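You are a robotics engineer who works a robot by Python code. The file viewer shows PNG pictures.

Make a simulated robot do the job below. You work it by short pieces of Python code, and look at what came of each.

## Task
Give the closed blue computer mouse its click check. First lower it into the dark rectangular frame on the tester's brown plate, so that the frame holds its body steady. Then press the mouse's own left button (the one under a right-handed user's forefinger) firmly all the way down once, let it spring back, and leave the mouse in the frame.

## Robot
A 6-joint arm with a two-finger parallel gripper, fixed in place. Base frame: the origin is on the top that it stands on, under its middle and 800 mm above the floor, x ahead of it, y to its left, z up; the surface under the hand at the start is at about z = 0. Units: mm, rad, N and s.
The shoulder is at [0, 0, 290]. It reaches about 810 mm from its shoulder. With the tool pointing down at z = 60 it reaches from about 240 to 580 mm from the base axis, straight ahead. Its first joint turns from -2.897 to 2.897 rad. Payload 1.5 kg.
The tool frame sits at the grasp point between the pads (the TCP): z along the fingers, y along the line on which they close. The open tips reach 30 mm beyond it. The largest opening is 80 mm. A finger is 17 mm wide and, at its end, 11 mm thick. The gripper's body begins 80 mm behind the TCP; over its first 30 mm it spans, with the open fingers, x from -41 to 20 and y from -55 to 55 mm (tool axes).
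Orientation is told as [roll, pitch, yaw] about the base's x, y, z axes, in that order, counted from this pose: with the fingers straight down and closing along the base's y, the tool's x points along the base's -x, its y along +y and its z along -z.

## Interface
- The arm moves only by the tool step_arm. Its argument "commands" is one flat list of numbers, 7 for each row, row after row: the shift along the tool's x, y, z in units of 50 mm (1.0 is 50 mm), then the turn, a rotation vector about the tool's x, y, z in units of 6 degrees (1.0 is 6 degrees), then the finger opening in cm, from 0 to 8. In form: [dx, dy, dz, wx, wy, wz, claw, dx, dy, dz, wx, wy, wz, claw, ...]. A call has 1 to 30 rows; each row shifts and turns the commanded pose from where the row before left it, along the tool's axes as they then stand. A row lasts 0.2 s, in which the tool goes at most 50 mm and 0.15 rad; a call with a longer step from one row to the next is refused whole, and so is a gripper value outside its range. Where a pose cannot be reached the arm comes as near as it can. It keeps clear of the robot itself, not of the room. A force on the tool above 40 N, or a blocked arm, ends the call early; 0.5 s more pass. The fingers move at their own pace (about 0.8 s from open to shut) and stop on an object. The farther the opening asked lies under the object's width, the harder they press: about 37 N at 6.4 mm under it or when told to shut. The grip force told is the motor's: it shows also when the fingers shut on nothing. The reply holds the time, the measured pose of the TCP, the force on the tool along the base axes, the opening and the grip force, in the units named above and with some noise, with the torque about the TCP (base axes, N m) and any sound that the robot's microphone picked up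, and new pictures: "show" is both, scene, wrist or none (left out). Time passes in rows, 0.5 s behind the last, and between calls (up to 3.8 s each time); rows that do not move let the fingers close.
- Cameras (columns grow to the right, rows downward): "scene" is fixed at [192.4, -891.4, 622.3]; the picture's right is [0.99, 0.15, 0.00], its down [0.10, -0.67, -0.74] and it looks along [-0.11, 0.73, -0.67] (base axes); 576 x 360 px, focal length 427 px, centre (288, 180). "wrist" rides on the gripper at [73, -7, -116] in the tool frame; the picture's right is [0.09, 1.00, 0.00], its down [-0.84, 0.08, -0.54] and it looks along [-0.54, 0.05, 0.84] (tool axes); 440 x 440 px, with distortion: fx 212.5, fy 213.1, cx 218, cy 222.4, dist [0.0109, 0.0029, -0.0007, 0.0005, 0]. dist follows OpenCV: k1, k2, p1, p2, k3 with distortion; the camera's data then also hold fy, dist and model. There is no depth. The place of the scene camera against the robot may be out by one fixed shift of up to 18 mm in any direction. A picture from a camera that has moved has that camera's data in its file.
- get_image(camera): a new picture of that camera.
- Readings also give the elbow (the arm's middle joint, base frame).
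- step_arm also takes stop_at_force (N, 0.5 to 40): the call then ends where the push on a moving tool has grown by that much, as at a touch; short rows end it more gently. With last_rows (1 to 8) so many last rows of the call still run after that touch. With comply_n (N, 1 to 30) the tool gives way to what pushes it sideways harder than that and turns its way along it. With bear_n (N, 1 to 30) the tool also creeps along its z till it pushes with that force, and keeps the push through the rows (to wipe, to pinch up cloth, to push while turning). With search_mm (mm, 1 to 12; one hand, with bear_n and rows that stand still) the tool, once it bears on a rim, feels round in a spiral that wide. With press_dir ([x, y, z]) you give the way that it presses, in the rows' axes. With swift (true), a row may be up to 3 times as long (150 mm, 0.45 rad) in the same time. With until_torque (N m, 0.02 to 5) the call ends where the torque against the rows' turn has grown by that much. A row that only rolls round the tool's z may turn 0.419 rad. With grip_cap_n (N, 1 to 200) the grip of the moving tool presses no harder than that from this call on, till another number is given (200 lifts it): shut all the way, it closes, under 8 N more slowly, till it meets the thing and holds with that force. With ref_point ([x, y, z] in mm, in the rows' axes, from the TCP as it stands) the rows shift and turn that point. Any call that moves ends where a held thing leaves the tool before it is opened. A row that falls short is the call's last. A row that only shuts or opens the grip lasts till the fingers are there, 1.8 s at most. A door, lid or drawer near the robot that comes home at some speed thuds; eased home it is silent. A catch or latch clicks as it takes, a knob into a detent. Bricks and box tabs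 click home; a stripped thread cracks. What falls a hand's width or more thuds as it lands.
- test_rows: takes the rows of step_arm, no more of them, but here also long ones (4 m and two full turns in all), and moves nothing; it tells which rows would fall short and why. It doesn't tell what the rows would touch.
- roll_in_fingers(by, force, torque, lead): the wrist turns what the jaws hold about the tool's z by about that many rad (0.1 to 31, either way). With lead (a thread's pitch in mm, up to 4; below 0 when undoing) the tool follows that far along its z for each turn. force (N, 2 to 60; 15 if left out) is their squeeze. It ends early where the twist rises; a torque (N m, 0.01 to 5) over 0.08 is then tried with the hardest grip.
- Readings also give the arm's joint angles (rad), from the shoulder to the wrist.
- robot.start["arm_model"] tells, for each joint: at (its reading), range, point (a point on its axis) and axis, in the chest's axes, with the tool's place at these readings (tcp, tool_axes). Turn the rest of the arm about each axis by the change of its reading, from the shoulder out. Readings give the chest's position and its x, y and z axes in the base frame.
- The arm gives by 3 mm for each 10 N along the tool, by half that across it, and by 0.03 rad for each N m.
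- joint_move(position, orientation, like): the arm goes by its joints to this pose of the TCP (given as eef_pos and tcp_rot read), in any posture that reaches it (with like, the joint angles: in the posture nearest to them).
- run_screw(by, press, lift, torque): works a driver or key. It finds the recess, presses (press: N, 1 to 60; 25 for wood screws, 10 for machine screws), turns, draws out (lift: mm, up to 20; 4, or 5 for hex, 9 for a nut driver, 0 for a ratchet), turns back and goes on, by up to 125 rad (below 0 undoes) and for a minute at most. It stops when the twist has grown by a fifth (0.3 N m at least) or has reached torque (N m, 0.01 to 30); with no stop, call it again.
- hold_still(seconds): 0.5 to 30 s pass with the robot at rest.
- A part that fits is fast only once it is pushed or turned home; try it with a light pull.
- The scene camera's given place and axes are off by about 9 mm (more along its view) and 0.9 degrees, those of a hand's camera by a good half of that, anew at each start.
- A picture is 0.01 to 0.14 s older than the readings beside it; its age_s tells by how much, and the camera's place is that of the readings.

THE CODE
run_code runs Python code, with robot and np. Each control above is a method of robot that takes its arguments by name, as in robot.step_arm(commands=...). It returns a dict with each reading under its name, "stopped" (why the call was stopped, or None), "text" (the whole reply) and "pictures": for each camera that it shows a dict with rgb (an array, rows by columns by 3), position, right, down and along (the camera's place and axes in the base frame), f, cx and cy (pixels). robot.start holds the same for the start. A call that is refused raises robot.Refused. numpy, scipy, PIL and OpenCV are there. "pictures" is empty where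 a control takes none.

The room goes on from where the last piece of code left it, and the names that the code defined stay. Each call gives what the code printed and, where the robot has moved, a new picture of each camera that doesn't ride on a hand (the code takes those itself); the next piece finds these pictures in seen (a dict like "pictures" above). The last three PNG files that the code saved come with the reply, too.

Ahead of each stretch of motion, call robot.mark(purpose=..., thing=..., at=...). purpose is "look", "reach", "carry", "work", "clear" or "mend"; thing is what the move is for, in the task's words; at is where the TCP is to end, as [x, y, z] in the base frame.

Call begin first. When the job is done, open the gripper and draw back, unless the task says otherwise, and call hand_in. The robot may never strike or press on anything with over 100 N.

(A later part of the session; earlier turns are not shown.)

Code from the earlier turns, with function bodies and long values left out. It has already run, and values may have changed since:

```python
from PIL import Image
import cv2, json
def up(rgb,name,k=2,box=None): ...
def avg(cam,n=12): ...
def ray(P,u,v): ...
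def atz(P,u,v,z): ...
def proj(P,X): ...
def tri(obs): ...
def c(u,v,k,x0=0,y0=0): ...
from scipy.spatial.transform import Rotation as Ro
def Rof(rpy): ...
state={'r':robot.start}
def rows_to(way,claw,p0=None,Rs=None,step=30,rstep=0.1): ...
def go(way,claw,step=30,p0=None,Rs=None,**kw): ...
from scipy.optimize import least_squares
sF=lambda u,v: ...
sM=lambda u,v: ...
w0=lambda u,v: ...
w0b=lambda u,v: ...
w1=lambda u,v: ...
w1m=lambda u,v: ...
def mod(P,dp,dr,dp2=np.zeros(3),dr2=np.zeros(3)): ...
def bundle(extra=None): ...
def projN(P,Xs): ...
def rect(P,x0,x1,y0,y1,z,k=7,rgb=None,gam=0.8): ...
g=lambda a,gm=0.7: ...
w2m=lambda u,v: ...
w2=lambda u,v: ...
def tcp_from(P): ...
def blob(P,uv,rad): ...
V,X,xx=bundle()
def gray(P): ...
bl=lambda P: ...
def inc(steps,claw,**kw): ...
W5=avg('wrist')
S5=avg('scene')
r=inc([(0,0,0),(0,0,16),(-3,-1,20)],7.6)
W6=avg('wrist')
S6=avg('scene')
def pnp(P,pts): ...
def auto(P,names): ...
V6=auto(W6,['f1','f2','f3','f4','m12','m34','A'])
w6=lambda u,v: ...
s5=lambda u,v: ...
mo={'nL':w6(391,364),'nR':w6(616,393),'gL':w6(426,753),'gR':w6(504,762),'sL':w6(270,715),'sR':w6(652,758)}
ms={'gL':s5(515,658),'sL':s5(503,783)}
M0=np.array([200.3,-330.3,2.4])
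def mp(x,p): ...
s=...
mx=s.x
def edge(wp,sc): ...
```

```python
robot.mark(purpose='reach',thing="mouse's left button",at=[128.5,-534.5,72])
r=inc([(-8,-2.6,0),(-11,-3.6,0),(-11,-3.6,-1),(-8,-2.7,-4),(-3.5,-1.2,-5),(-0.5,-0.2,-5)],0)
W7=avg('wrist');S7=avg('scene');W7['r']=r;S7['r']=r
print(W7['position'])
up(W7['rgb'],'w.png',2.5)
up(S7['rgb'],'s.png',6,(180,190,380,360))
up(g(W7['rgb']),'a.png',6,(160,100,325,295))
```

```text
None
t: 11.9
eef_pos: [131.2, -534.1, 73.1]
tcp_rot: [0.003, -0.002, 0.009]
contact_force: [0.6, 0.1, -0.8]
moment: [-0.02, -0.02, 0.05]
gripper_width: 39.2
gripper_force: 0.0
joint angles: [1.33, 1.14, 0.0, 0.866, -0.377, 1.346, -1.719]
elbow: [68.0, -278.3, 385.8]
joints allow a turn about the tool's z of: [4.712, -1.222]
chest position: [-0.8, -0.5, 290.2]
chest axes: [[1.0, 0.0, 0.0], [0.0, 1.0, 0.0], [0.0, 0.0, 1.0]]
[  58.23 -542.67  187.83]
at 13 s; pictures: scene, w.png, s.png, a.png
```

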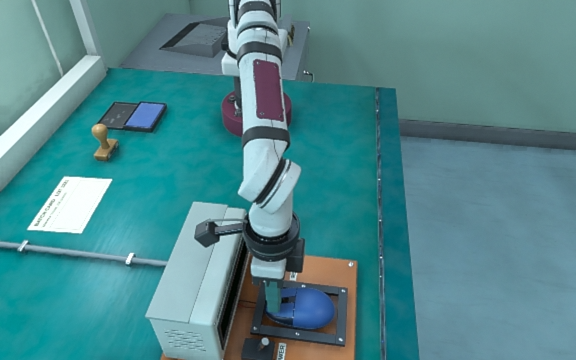

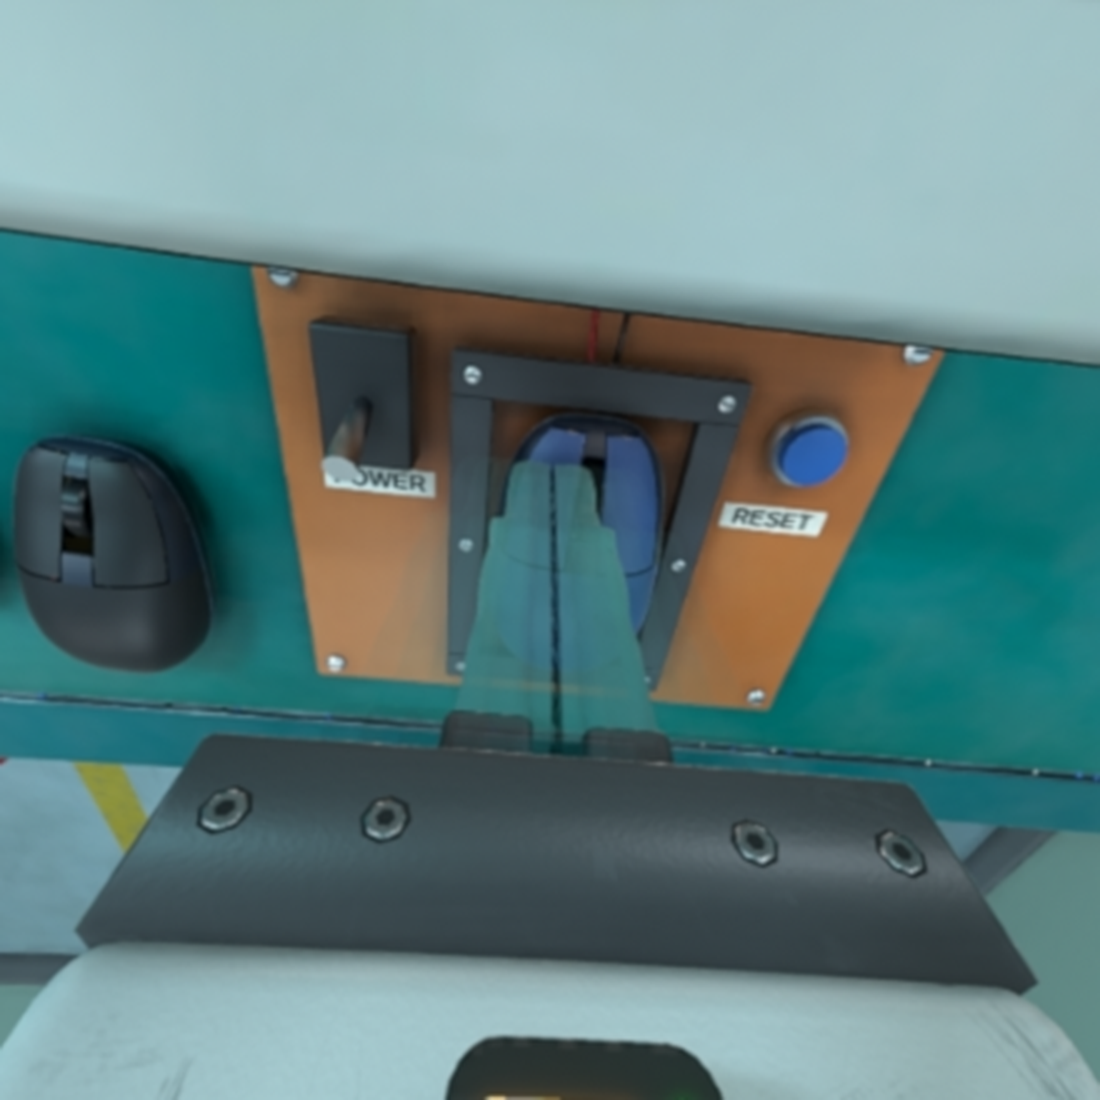

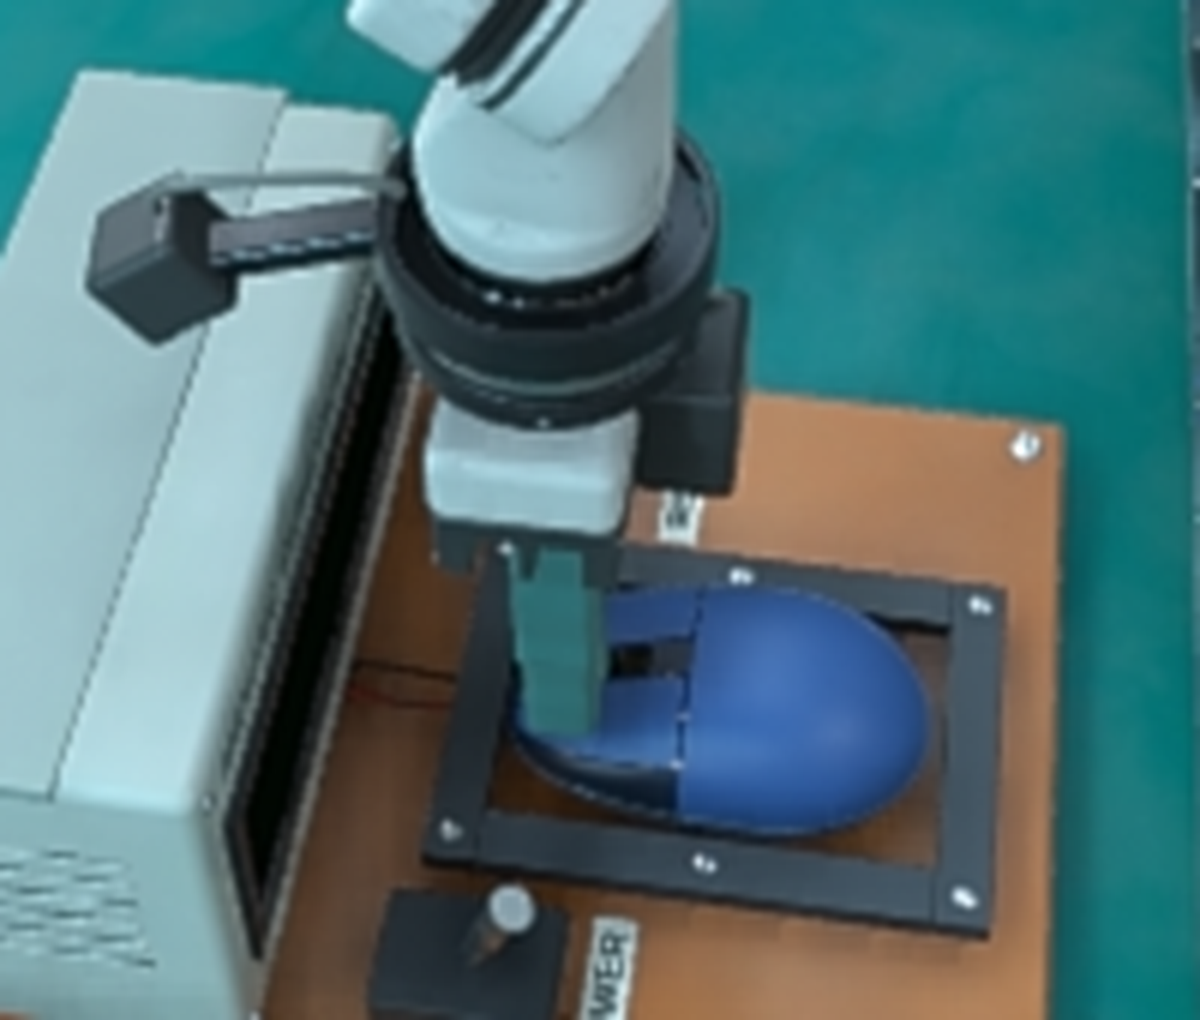

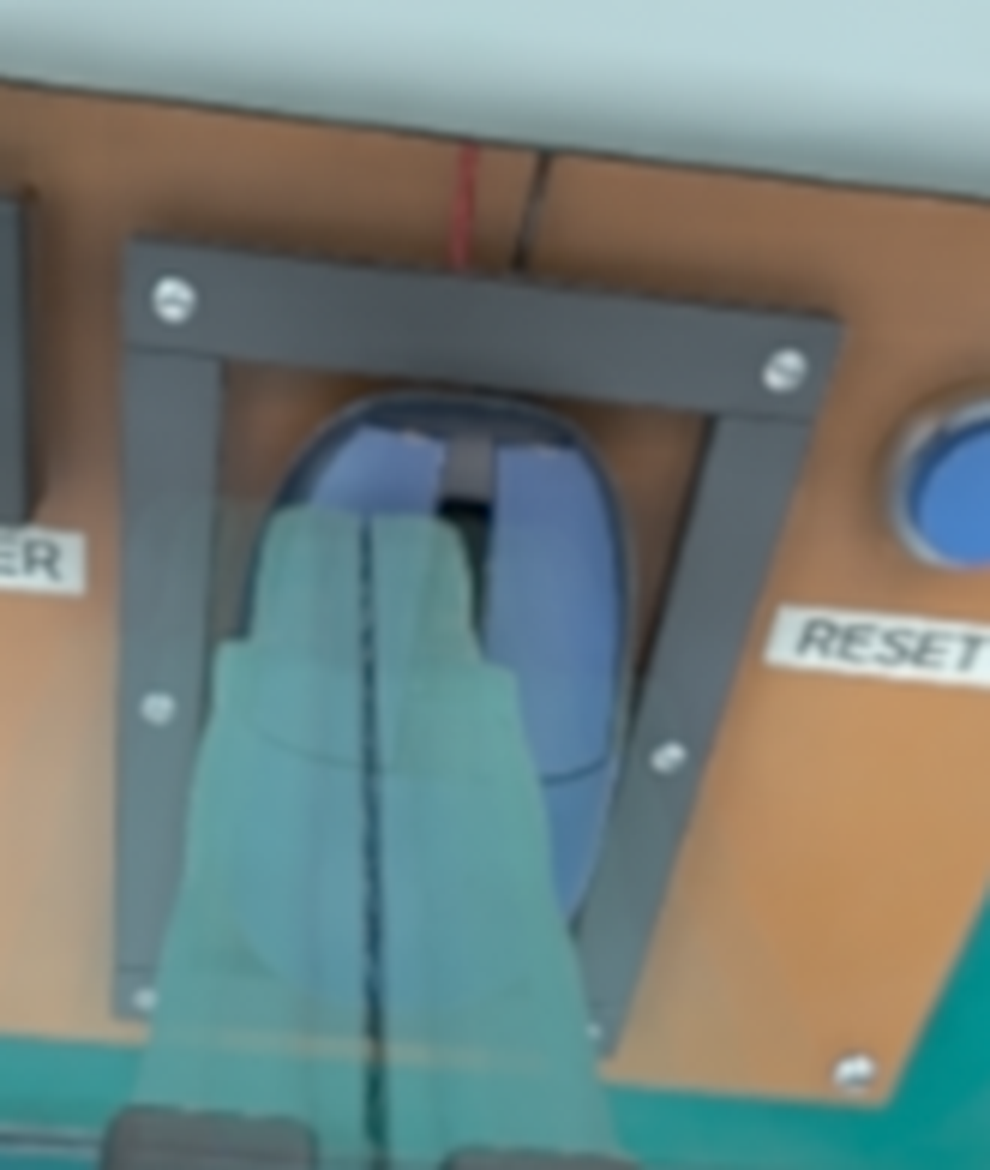

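```python
W7=avg('wrist');S7=avg('scene')
V7=auto(W7,['f1','f4','m12','m34','B','C']);t7=tcp_from(V7);print(t7)
R7=Rof(t7[1]/1000);tip=t7[0]+R7@[0,0,30];print('tip',tip)
im=np.array(Image.fromarray(g(W7['rgb']).astype(np.uint8)).crop((180,140,290,250)).resize((1100,1100),Image.LANCZOS))
P=np.array([(proj(V7,[tip[0]+a,tip[1]+b,z])-[180,140]+0.5)*10 for a,b,z in[(-8.5,-11,28),(-8.5,11,28),(8.5,11,32),(8.5,-11,31)]]).astype(np.int32)
cv2.polylines(im,[P],True,(255,255,0),1)
P=np.array([(proj(V7,[tip[0]+a,tip[1]+b,tip[2]])-[180,140]+0.5)*10 for a,b in[(-8.5,-11),(-8.5,11),(8.5,11),(8.5,-11)]]).astype(np.int32)
cv2.polylines(im,[P],True,(255,0,0),1)
Image.fromarray(im).save('a.png')
```

```text
pnp [-0.2   1.28  1.   -0.    0.   -0.  ] 3.3035820299186573
(array([ 131.22, -533.44,   72.72]), array([ 2.5 , -2.56,  9.49]))
tip [ 131.3  -533.36   42.72]
at 13 s; pictures: a.png
```

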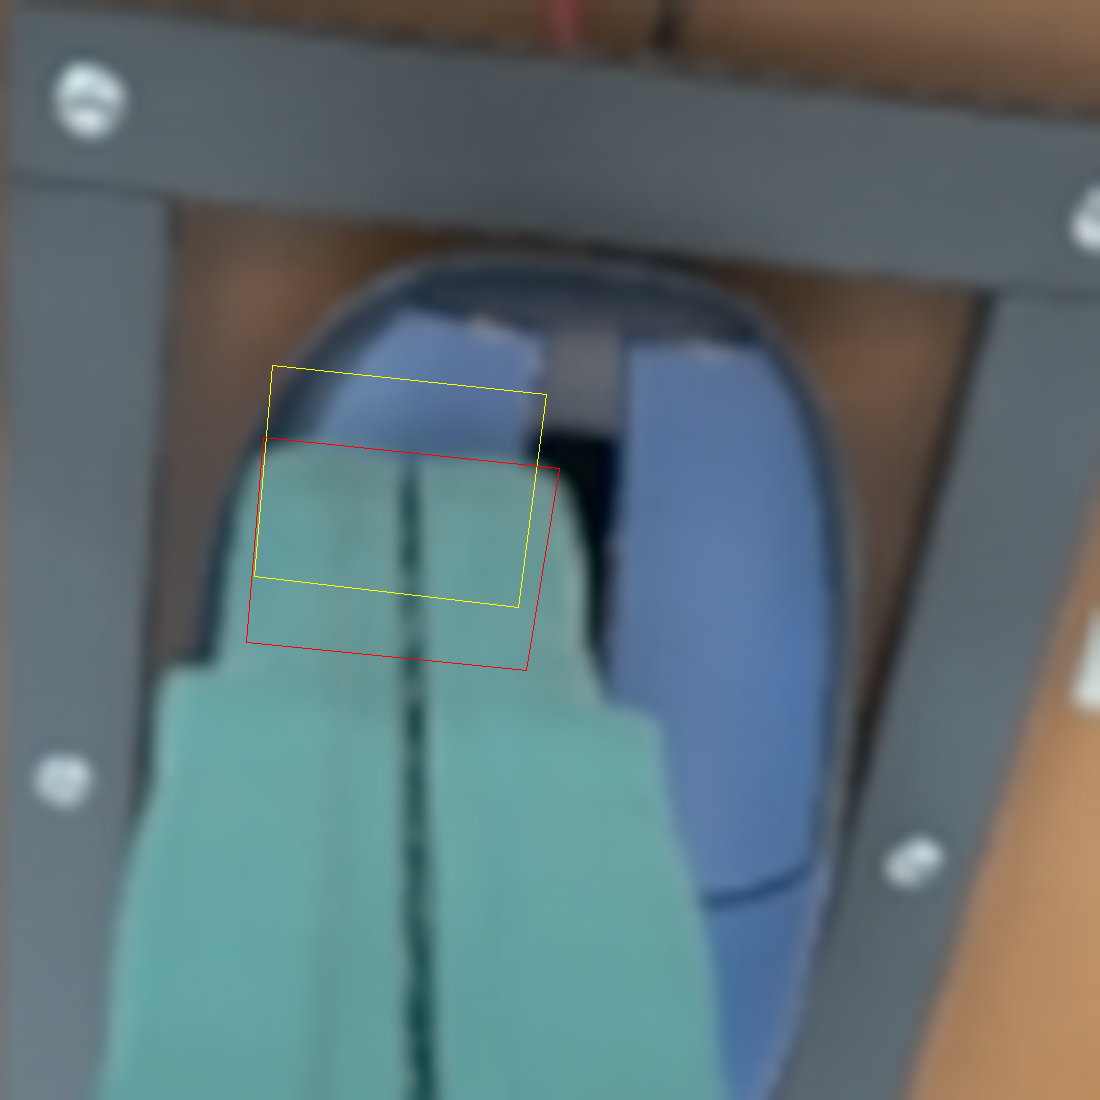

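```python
robot.mark(purpose='work',thing="mouse's left button",at=[129.5,-535.5,60])
r=inc([(-1.5,-1.8,-4),(0,0,-3)]+[(0,0,-1.3)]*11+[(0,0,7),(0,0,14)],0,stop_at_force=8,last_rows=2)
print({k:v for k,v in r.items() if k not in('pictures','text')})
W8=avg('wrist');S8=avg('scene')
up(W8['rgb'],'w.png',2.5)
up(S8['rgb'],'s.png',6,(180,190,380,360))
up(g(W8['rgb']),'a.png',10,(180,140,290,250))
```

```text
None
t: 15.9
eef_pos: [128.6, -535.0, 85.1]
tcp_rot: [0.001, -0.002, 0.009]
contact_force: [-0.6, 0.4, 0.0]
moment: [0.0, -0.01, -0.01]
gripper_width: 0.0
gripper_force: 6.2
joint angles: [1.335, 1.114, 0.0, 0.869, -0.386, 1.372, -1.733]
elbow: [66.6, -275.6, 396.1]
joints allow a turn about the tool's z of: [4.712, -1.222]
a touch in row 6; it went on from row 14
chest position: [-0.8, -0.5, 290.2]
chest axes: [[1.0, 0.0, 0.0], [0.0, 1.0, 0.0], [0.0, 0.0, 1.0]]
heard: click, click
{'stopped': None, 't': 15.9, 'eef_pos': [128.6, -535.0, 85.1], 'tcp_rot': [0.001, -0.002, 0.009], 'contact_force': [-0.6, 0.4, 0.0], 'moment': [0.0, -0.01, -0.01], 'gripper_width': 0.0, 'gripper_force': 6.2, 'joint angles': [1.335, 1.114, 0.0, 0.869, -0.386, 1.372, -1.733], 'elbow': [66.6, -275.6, 396.1], "joints allow a turn about the tool's z of": [4.712, -1.222], 'a touch in row 6; it went on from row 14': '', 'chest position': [-0.8, -0.5, 290.2], 'chest axes': [[1.0, 0.0, 0.0], [0.0, 1.0, 0.0], [0.0, 0.0, 1.0]], 'heard': 'click, click'}
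at 16 s; pictures: scene, w.png, s.png, a.png
```

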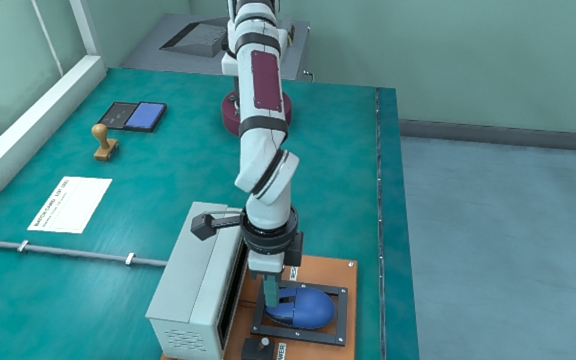

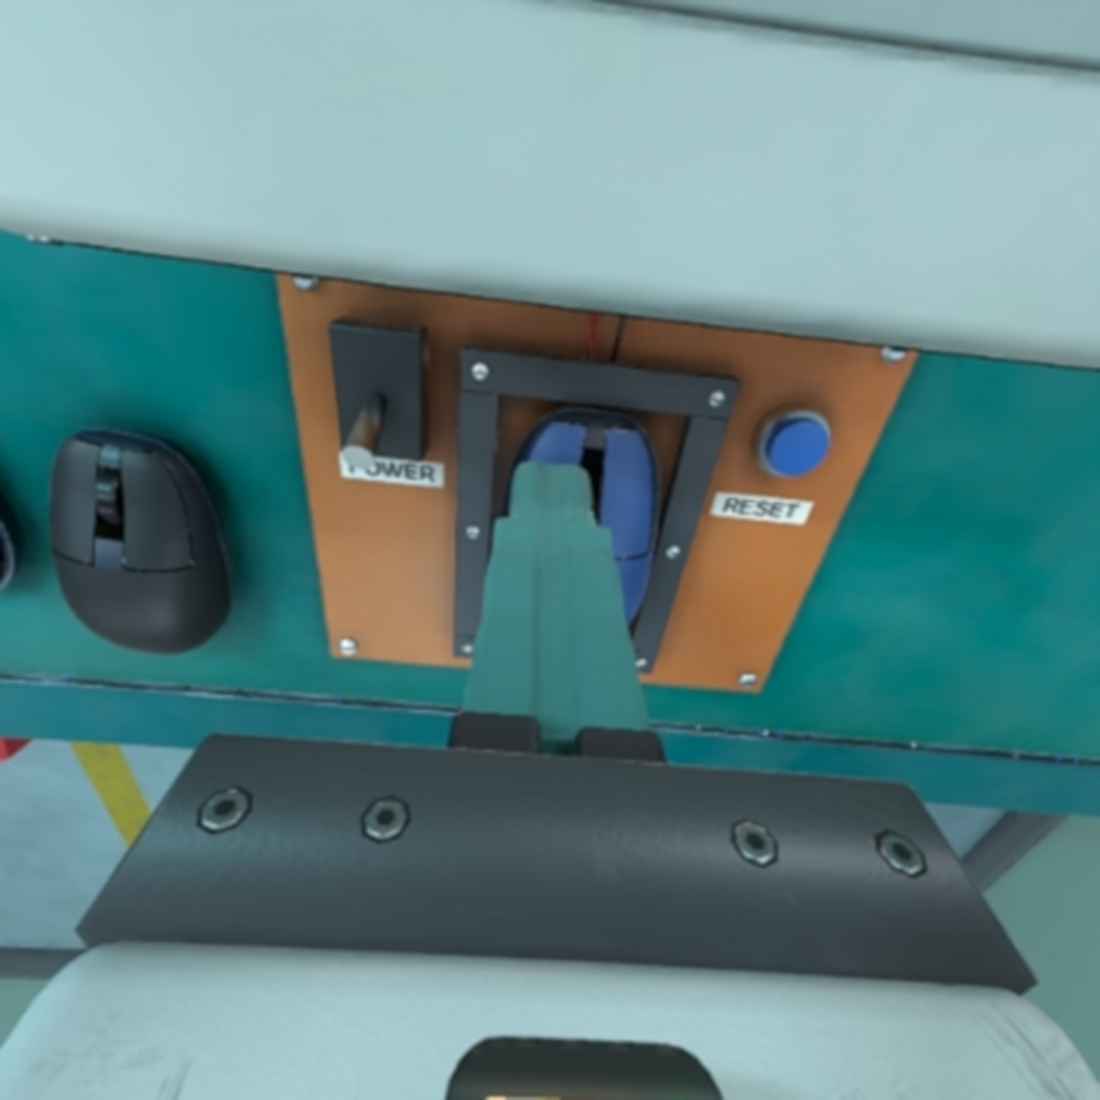

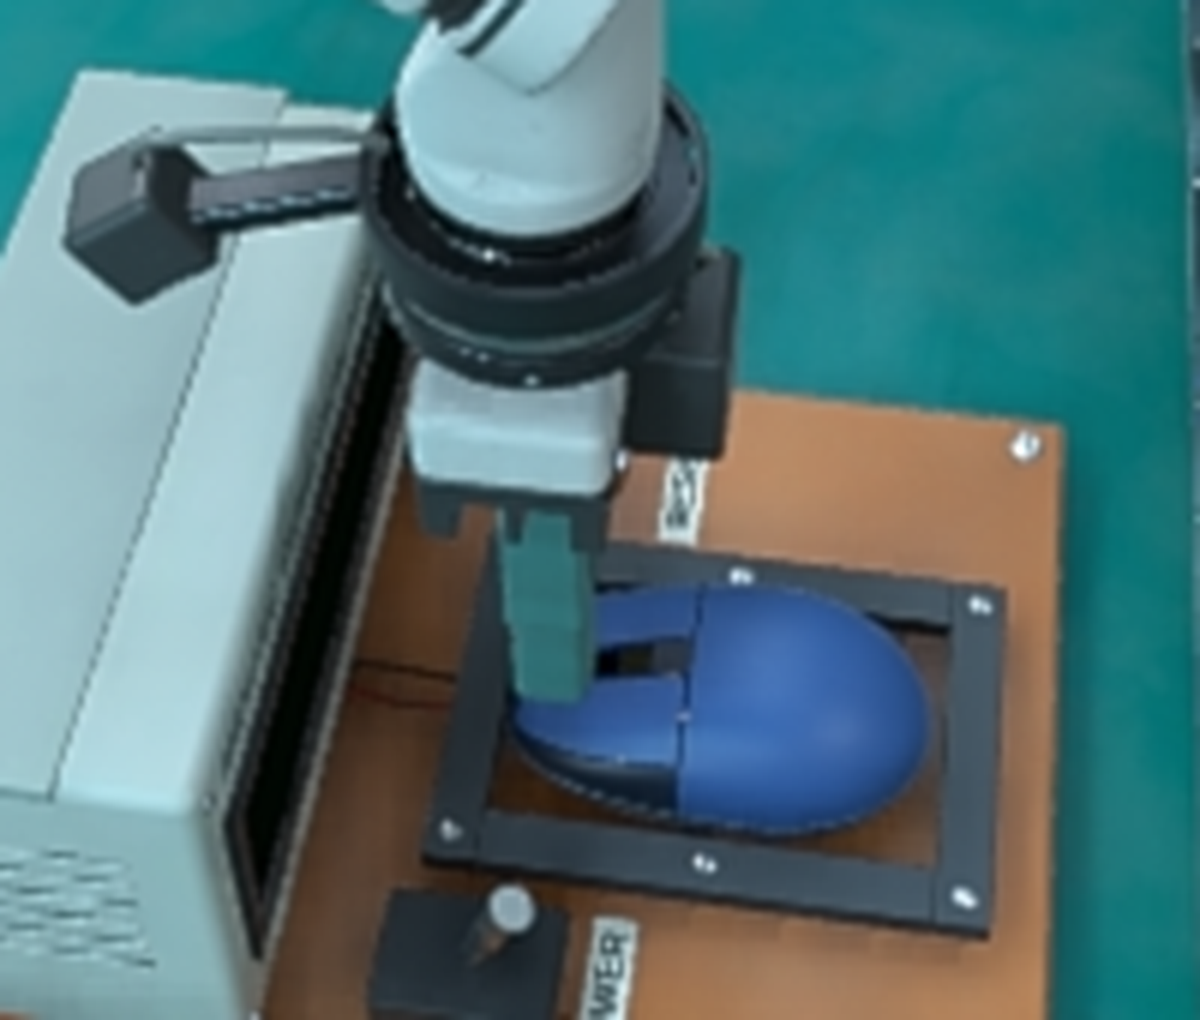

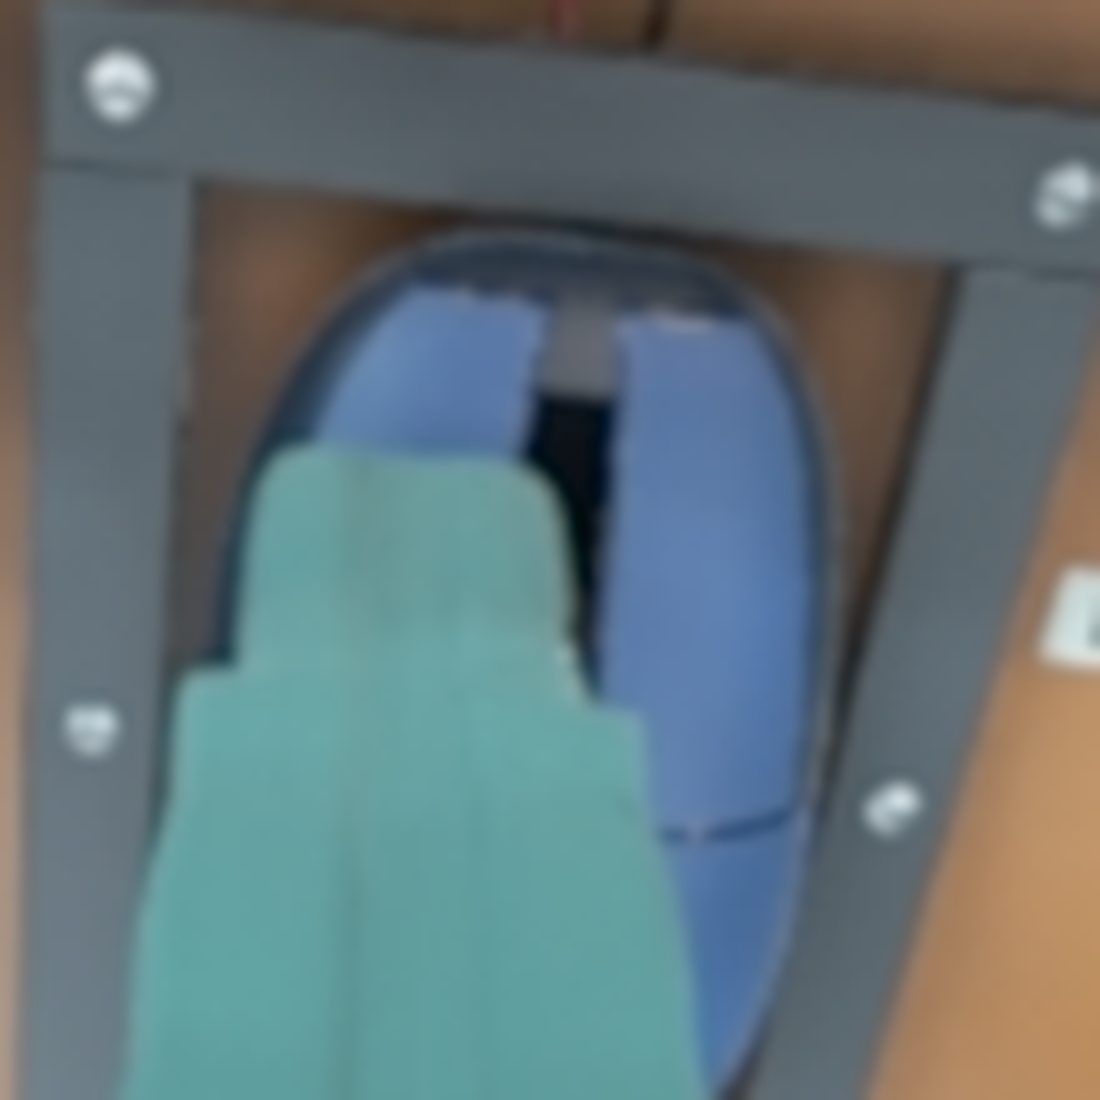

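```python
robot.mark(purpose='clear',thing='blue computer mouse',at=[175,-495,185])
r=go([([132,-532,107],[0,0,0.009],25),([175,-495,185],[0,0,0.009],25)],8,grip_cap_n=200)
W9=avg('wrist');S9=avg('scene')
up(W9['rgb'],'w.png',2.5)
up(S9['rgb'],'s.png',6,(180,190,380,360))
up(g(W9['rgb']),'a.png',8,(120,80,260,220))
```

```text
t: 17.3
eef_pos: [178.7, -496.5, 185.4]
tcp_rot: [-0.001, 0.003, 0.009]
contact_force: [0.0, 0.3, 0.9]
moment: [-0.01, 0.03, 0.0]
gripper_width: 79.7
gripper_force: 0.1
joint angles: [1.225, 0.88, 0.0, 0.97, -0.454, 1.538, -1.682]
elbow: [85.5, -234.9, 459.4]
joints allow a turn about the tool's z of: [4.712, -1.222]
chest position: [-0.8, -0.5, 290.2]
chest axes: [[1.0, 0.0, 0.0], [0.0, 1.0, 0.0], [0.0, 0.0, 1.0]]
at 17 s; pictures: scene, w.png, s.png, a.png
```

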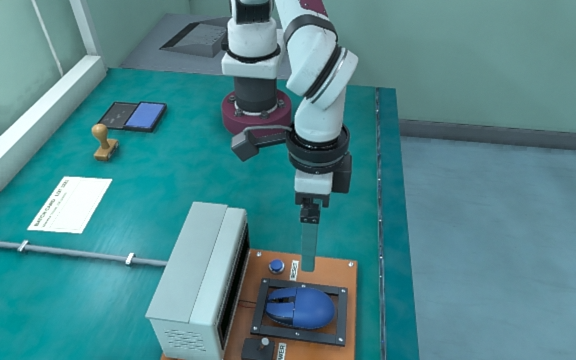

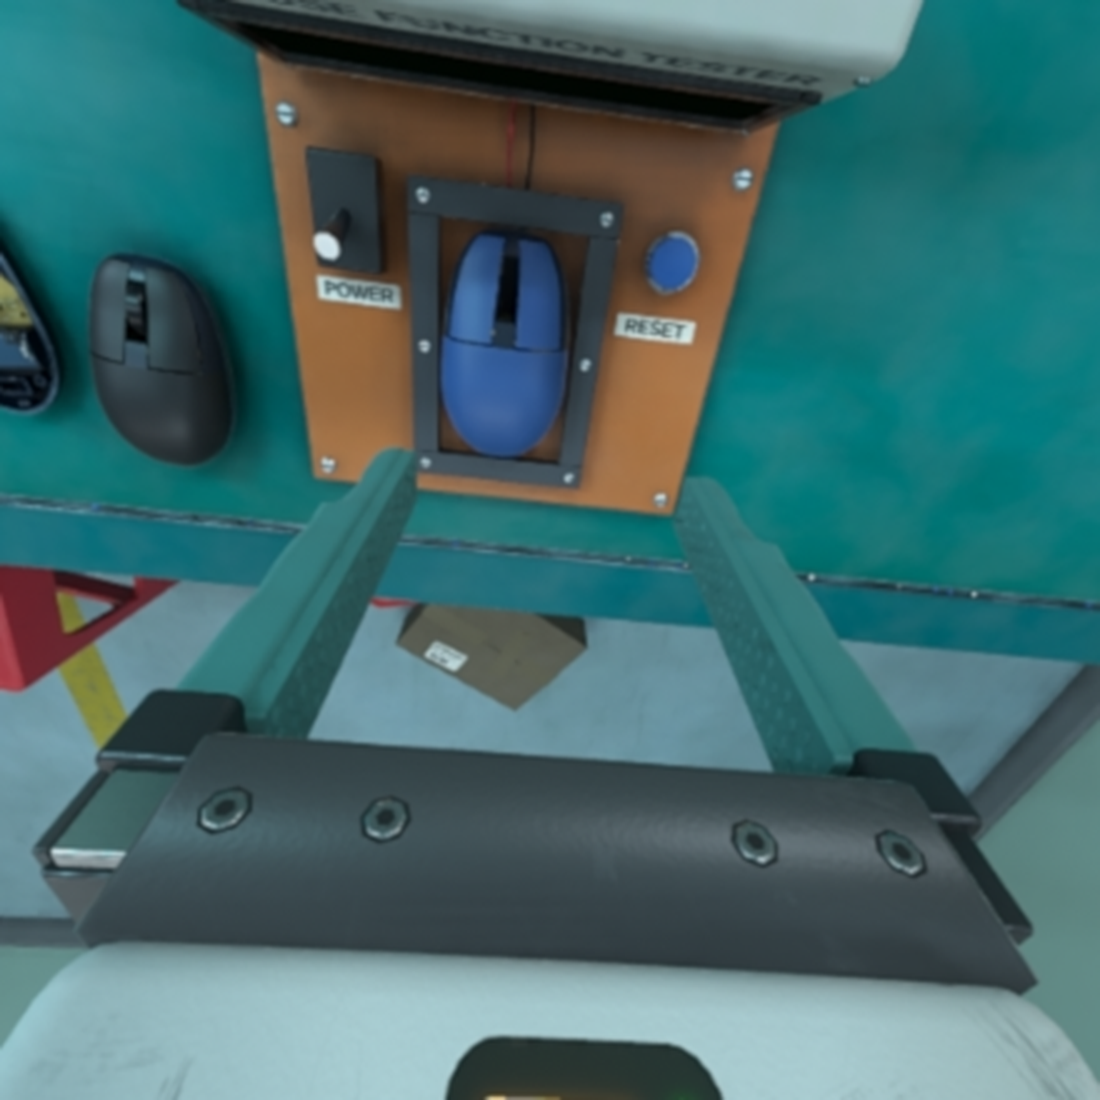

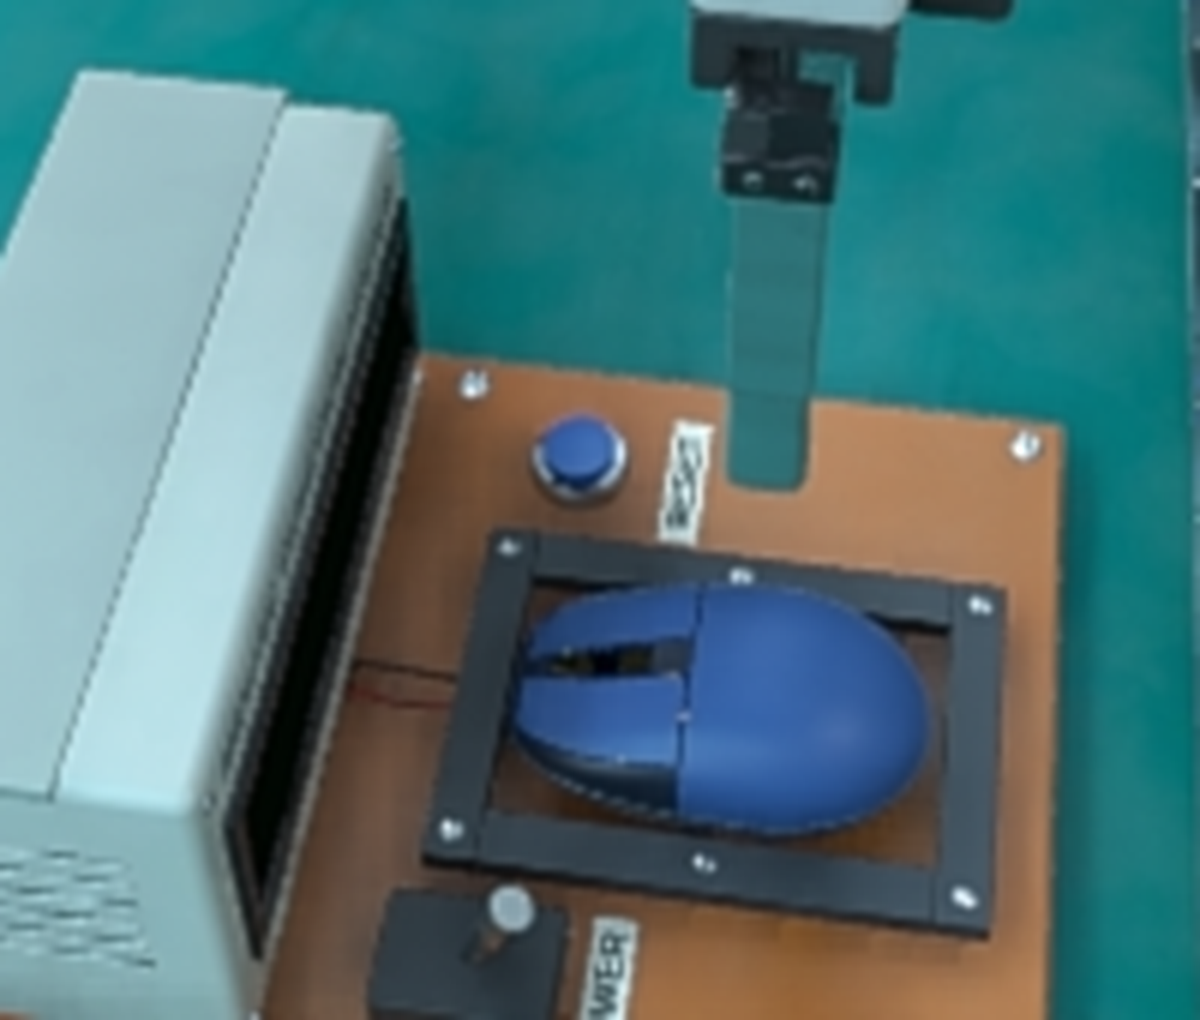

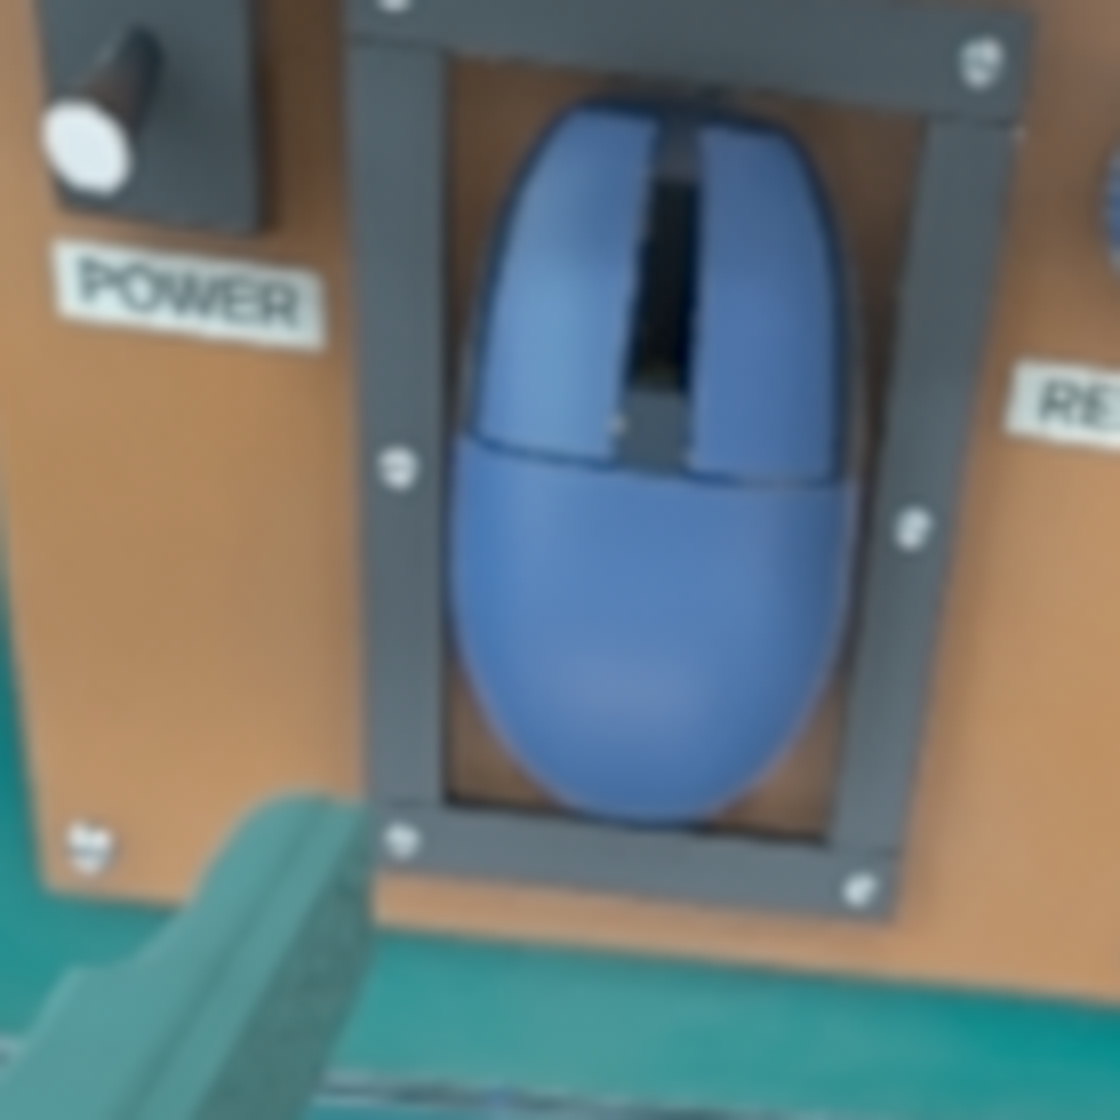

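Request:
hand_in()

```text
Handed in.
```

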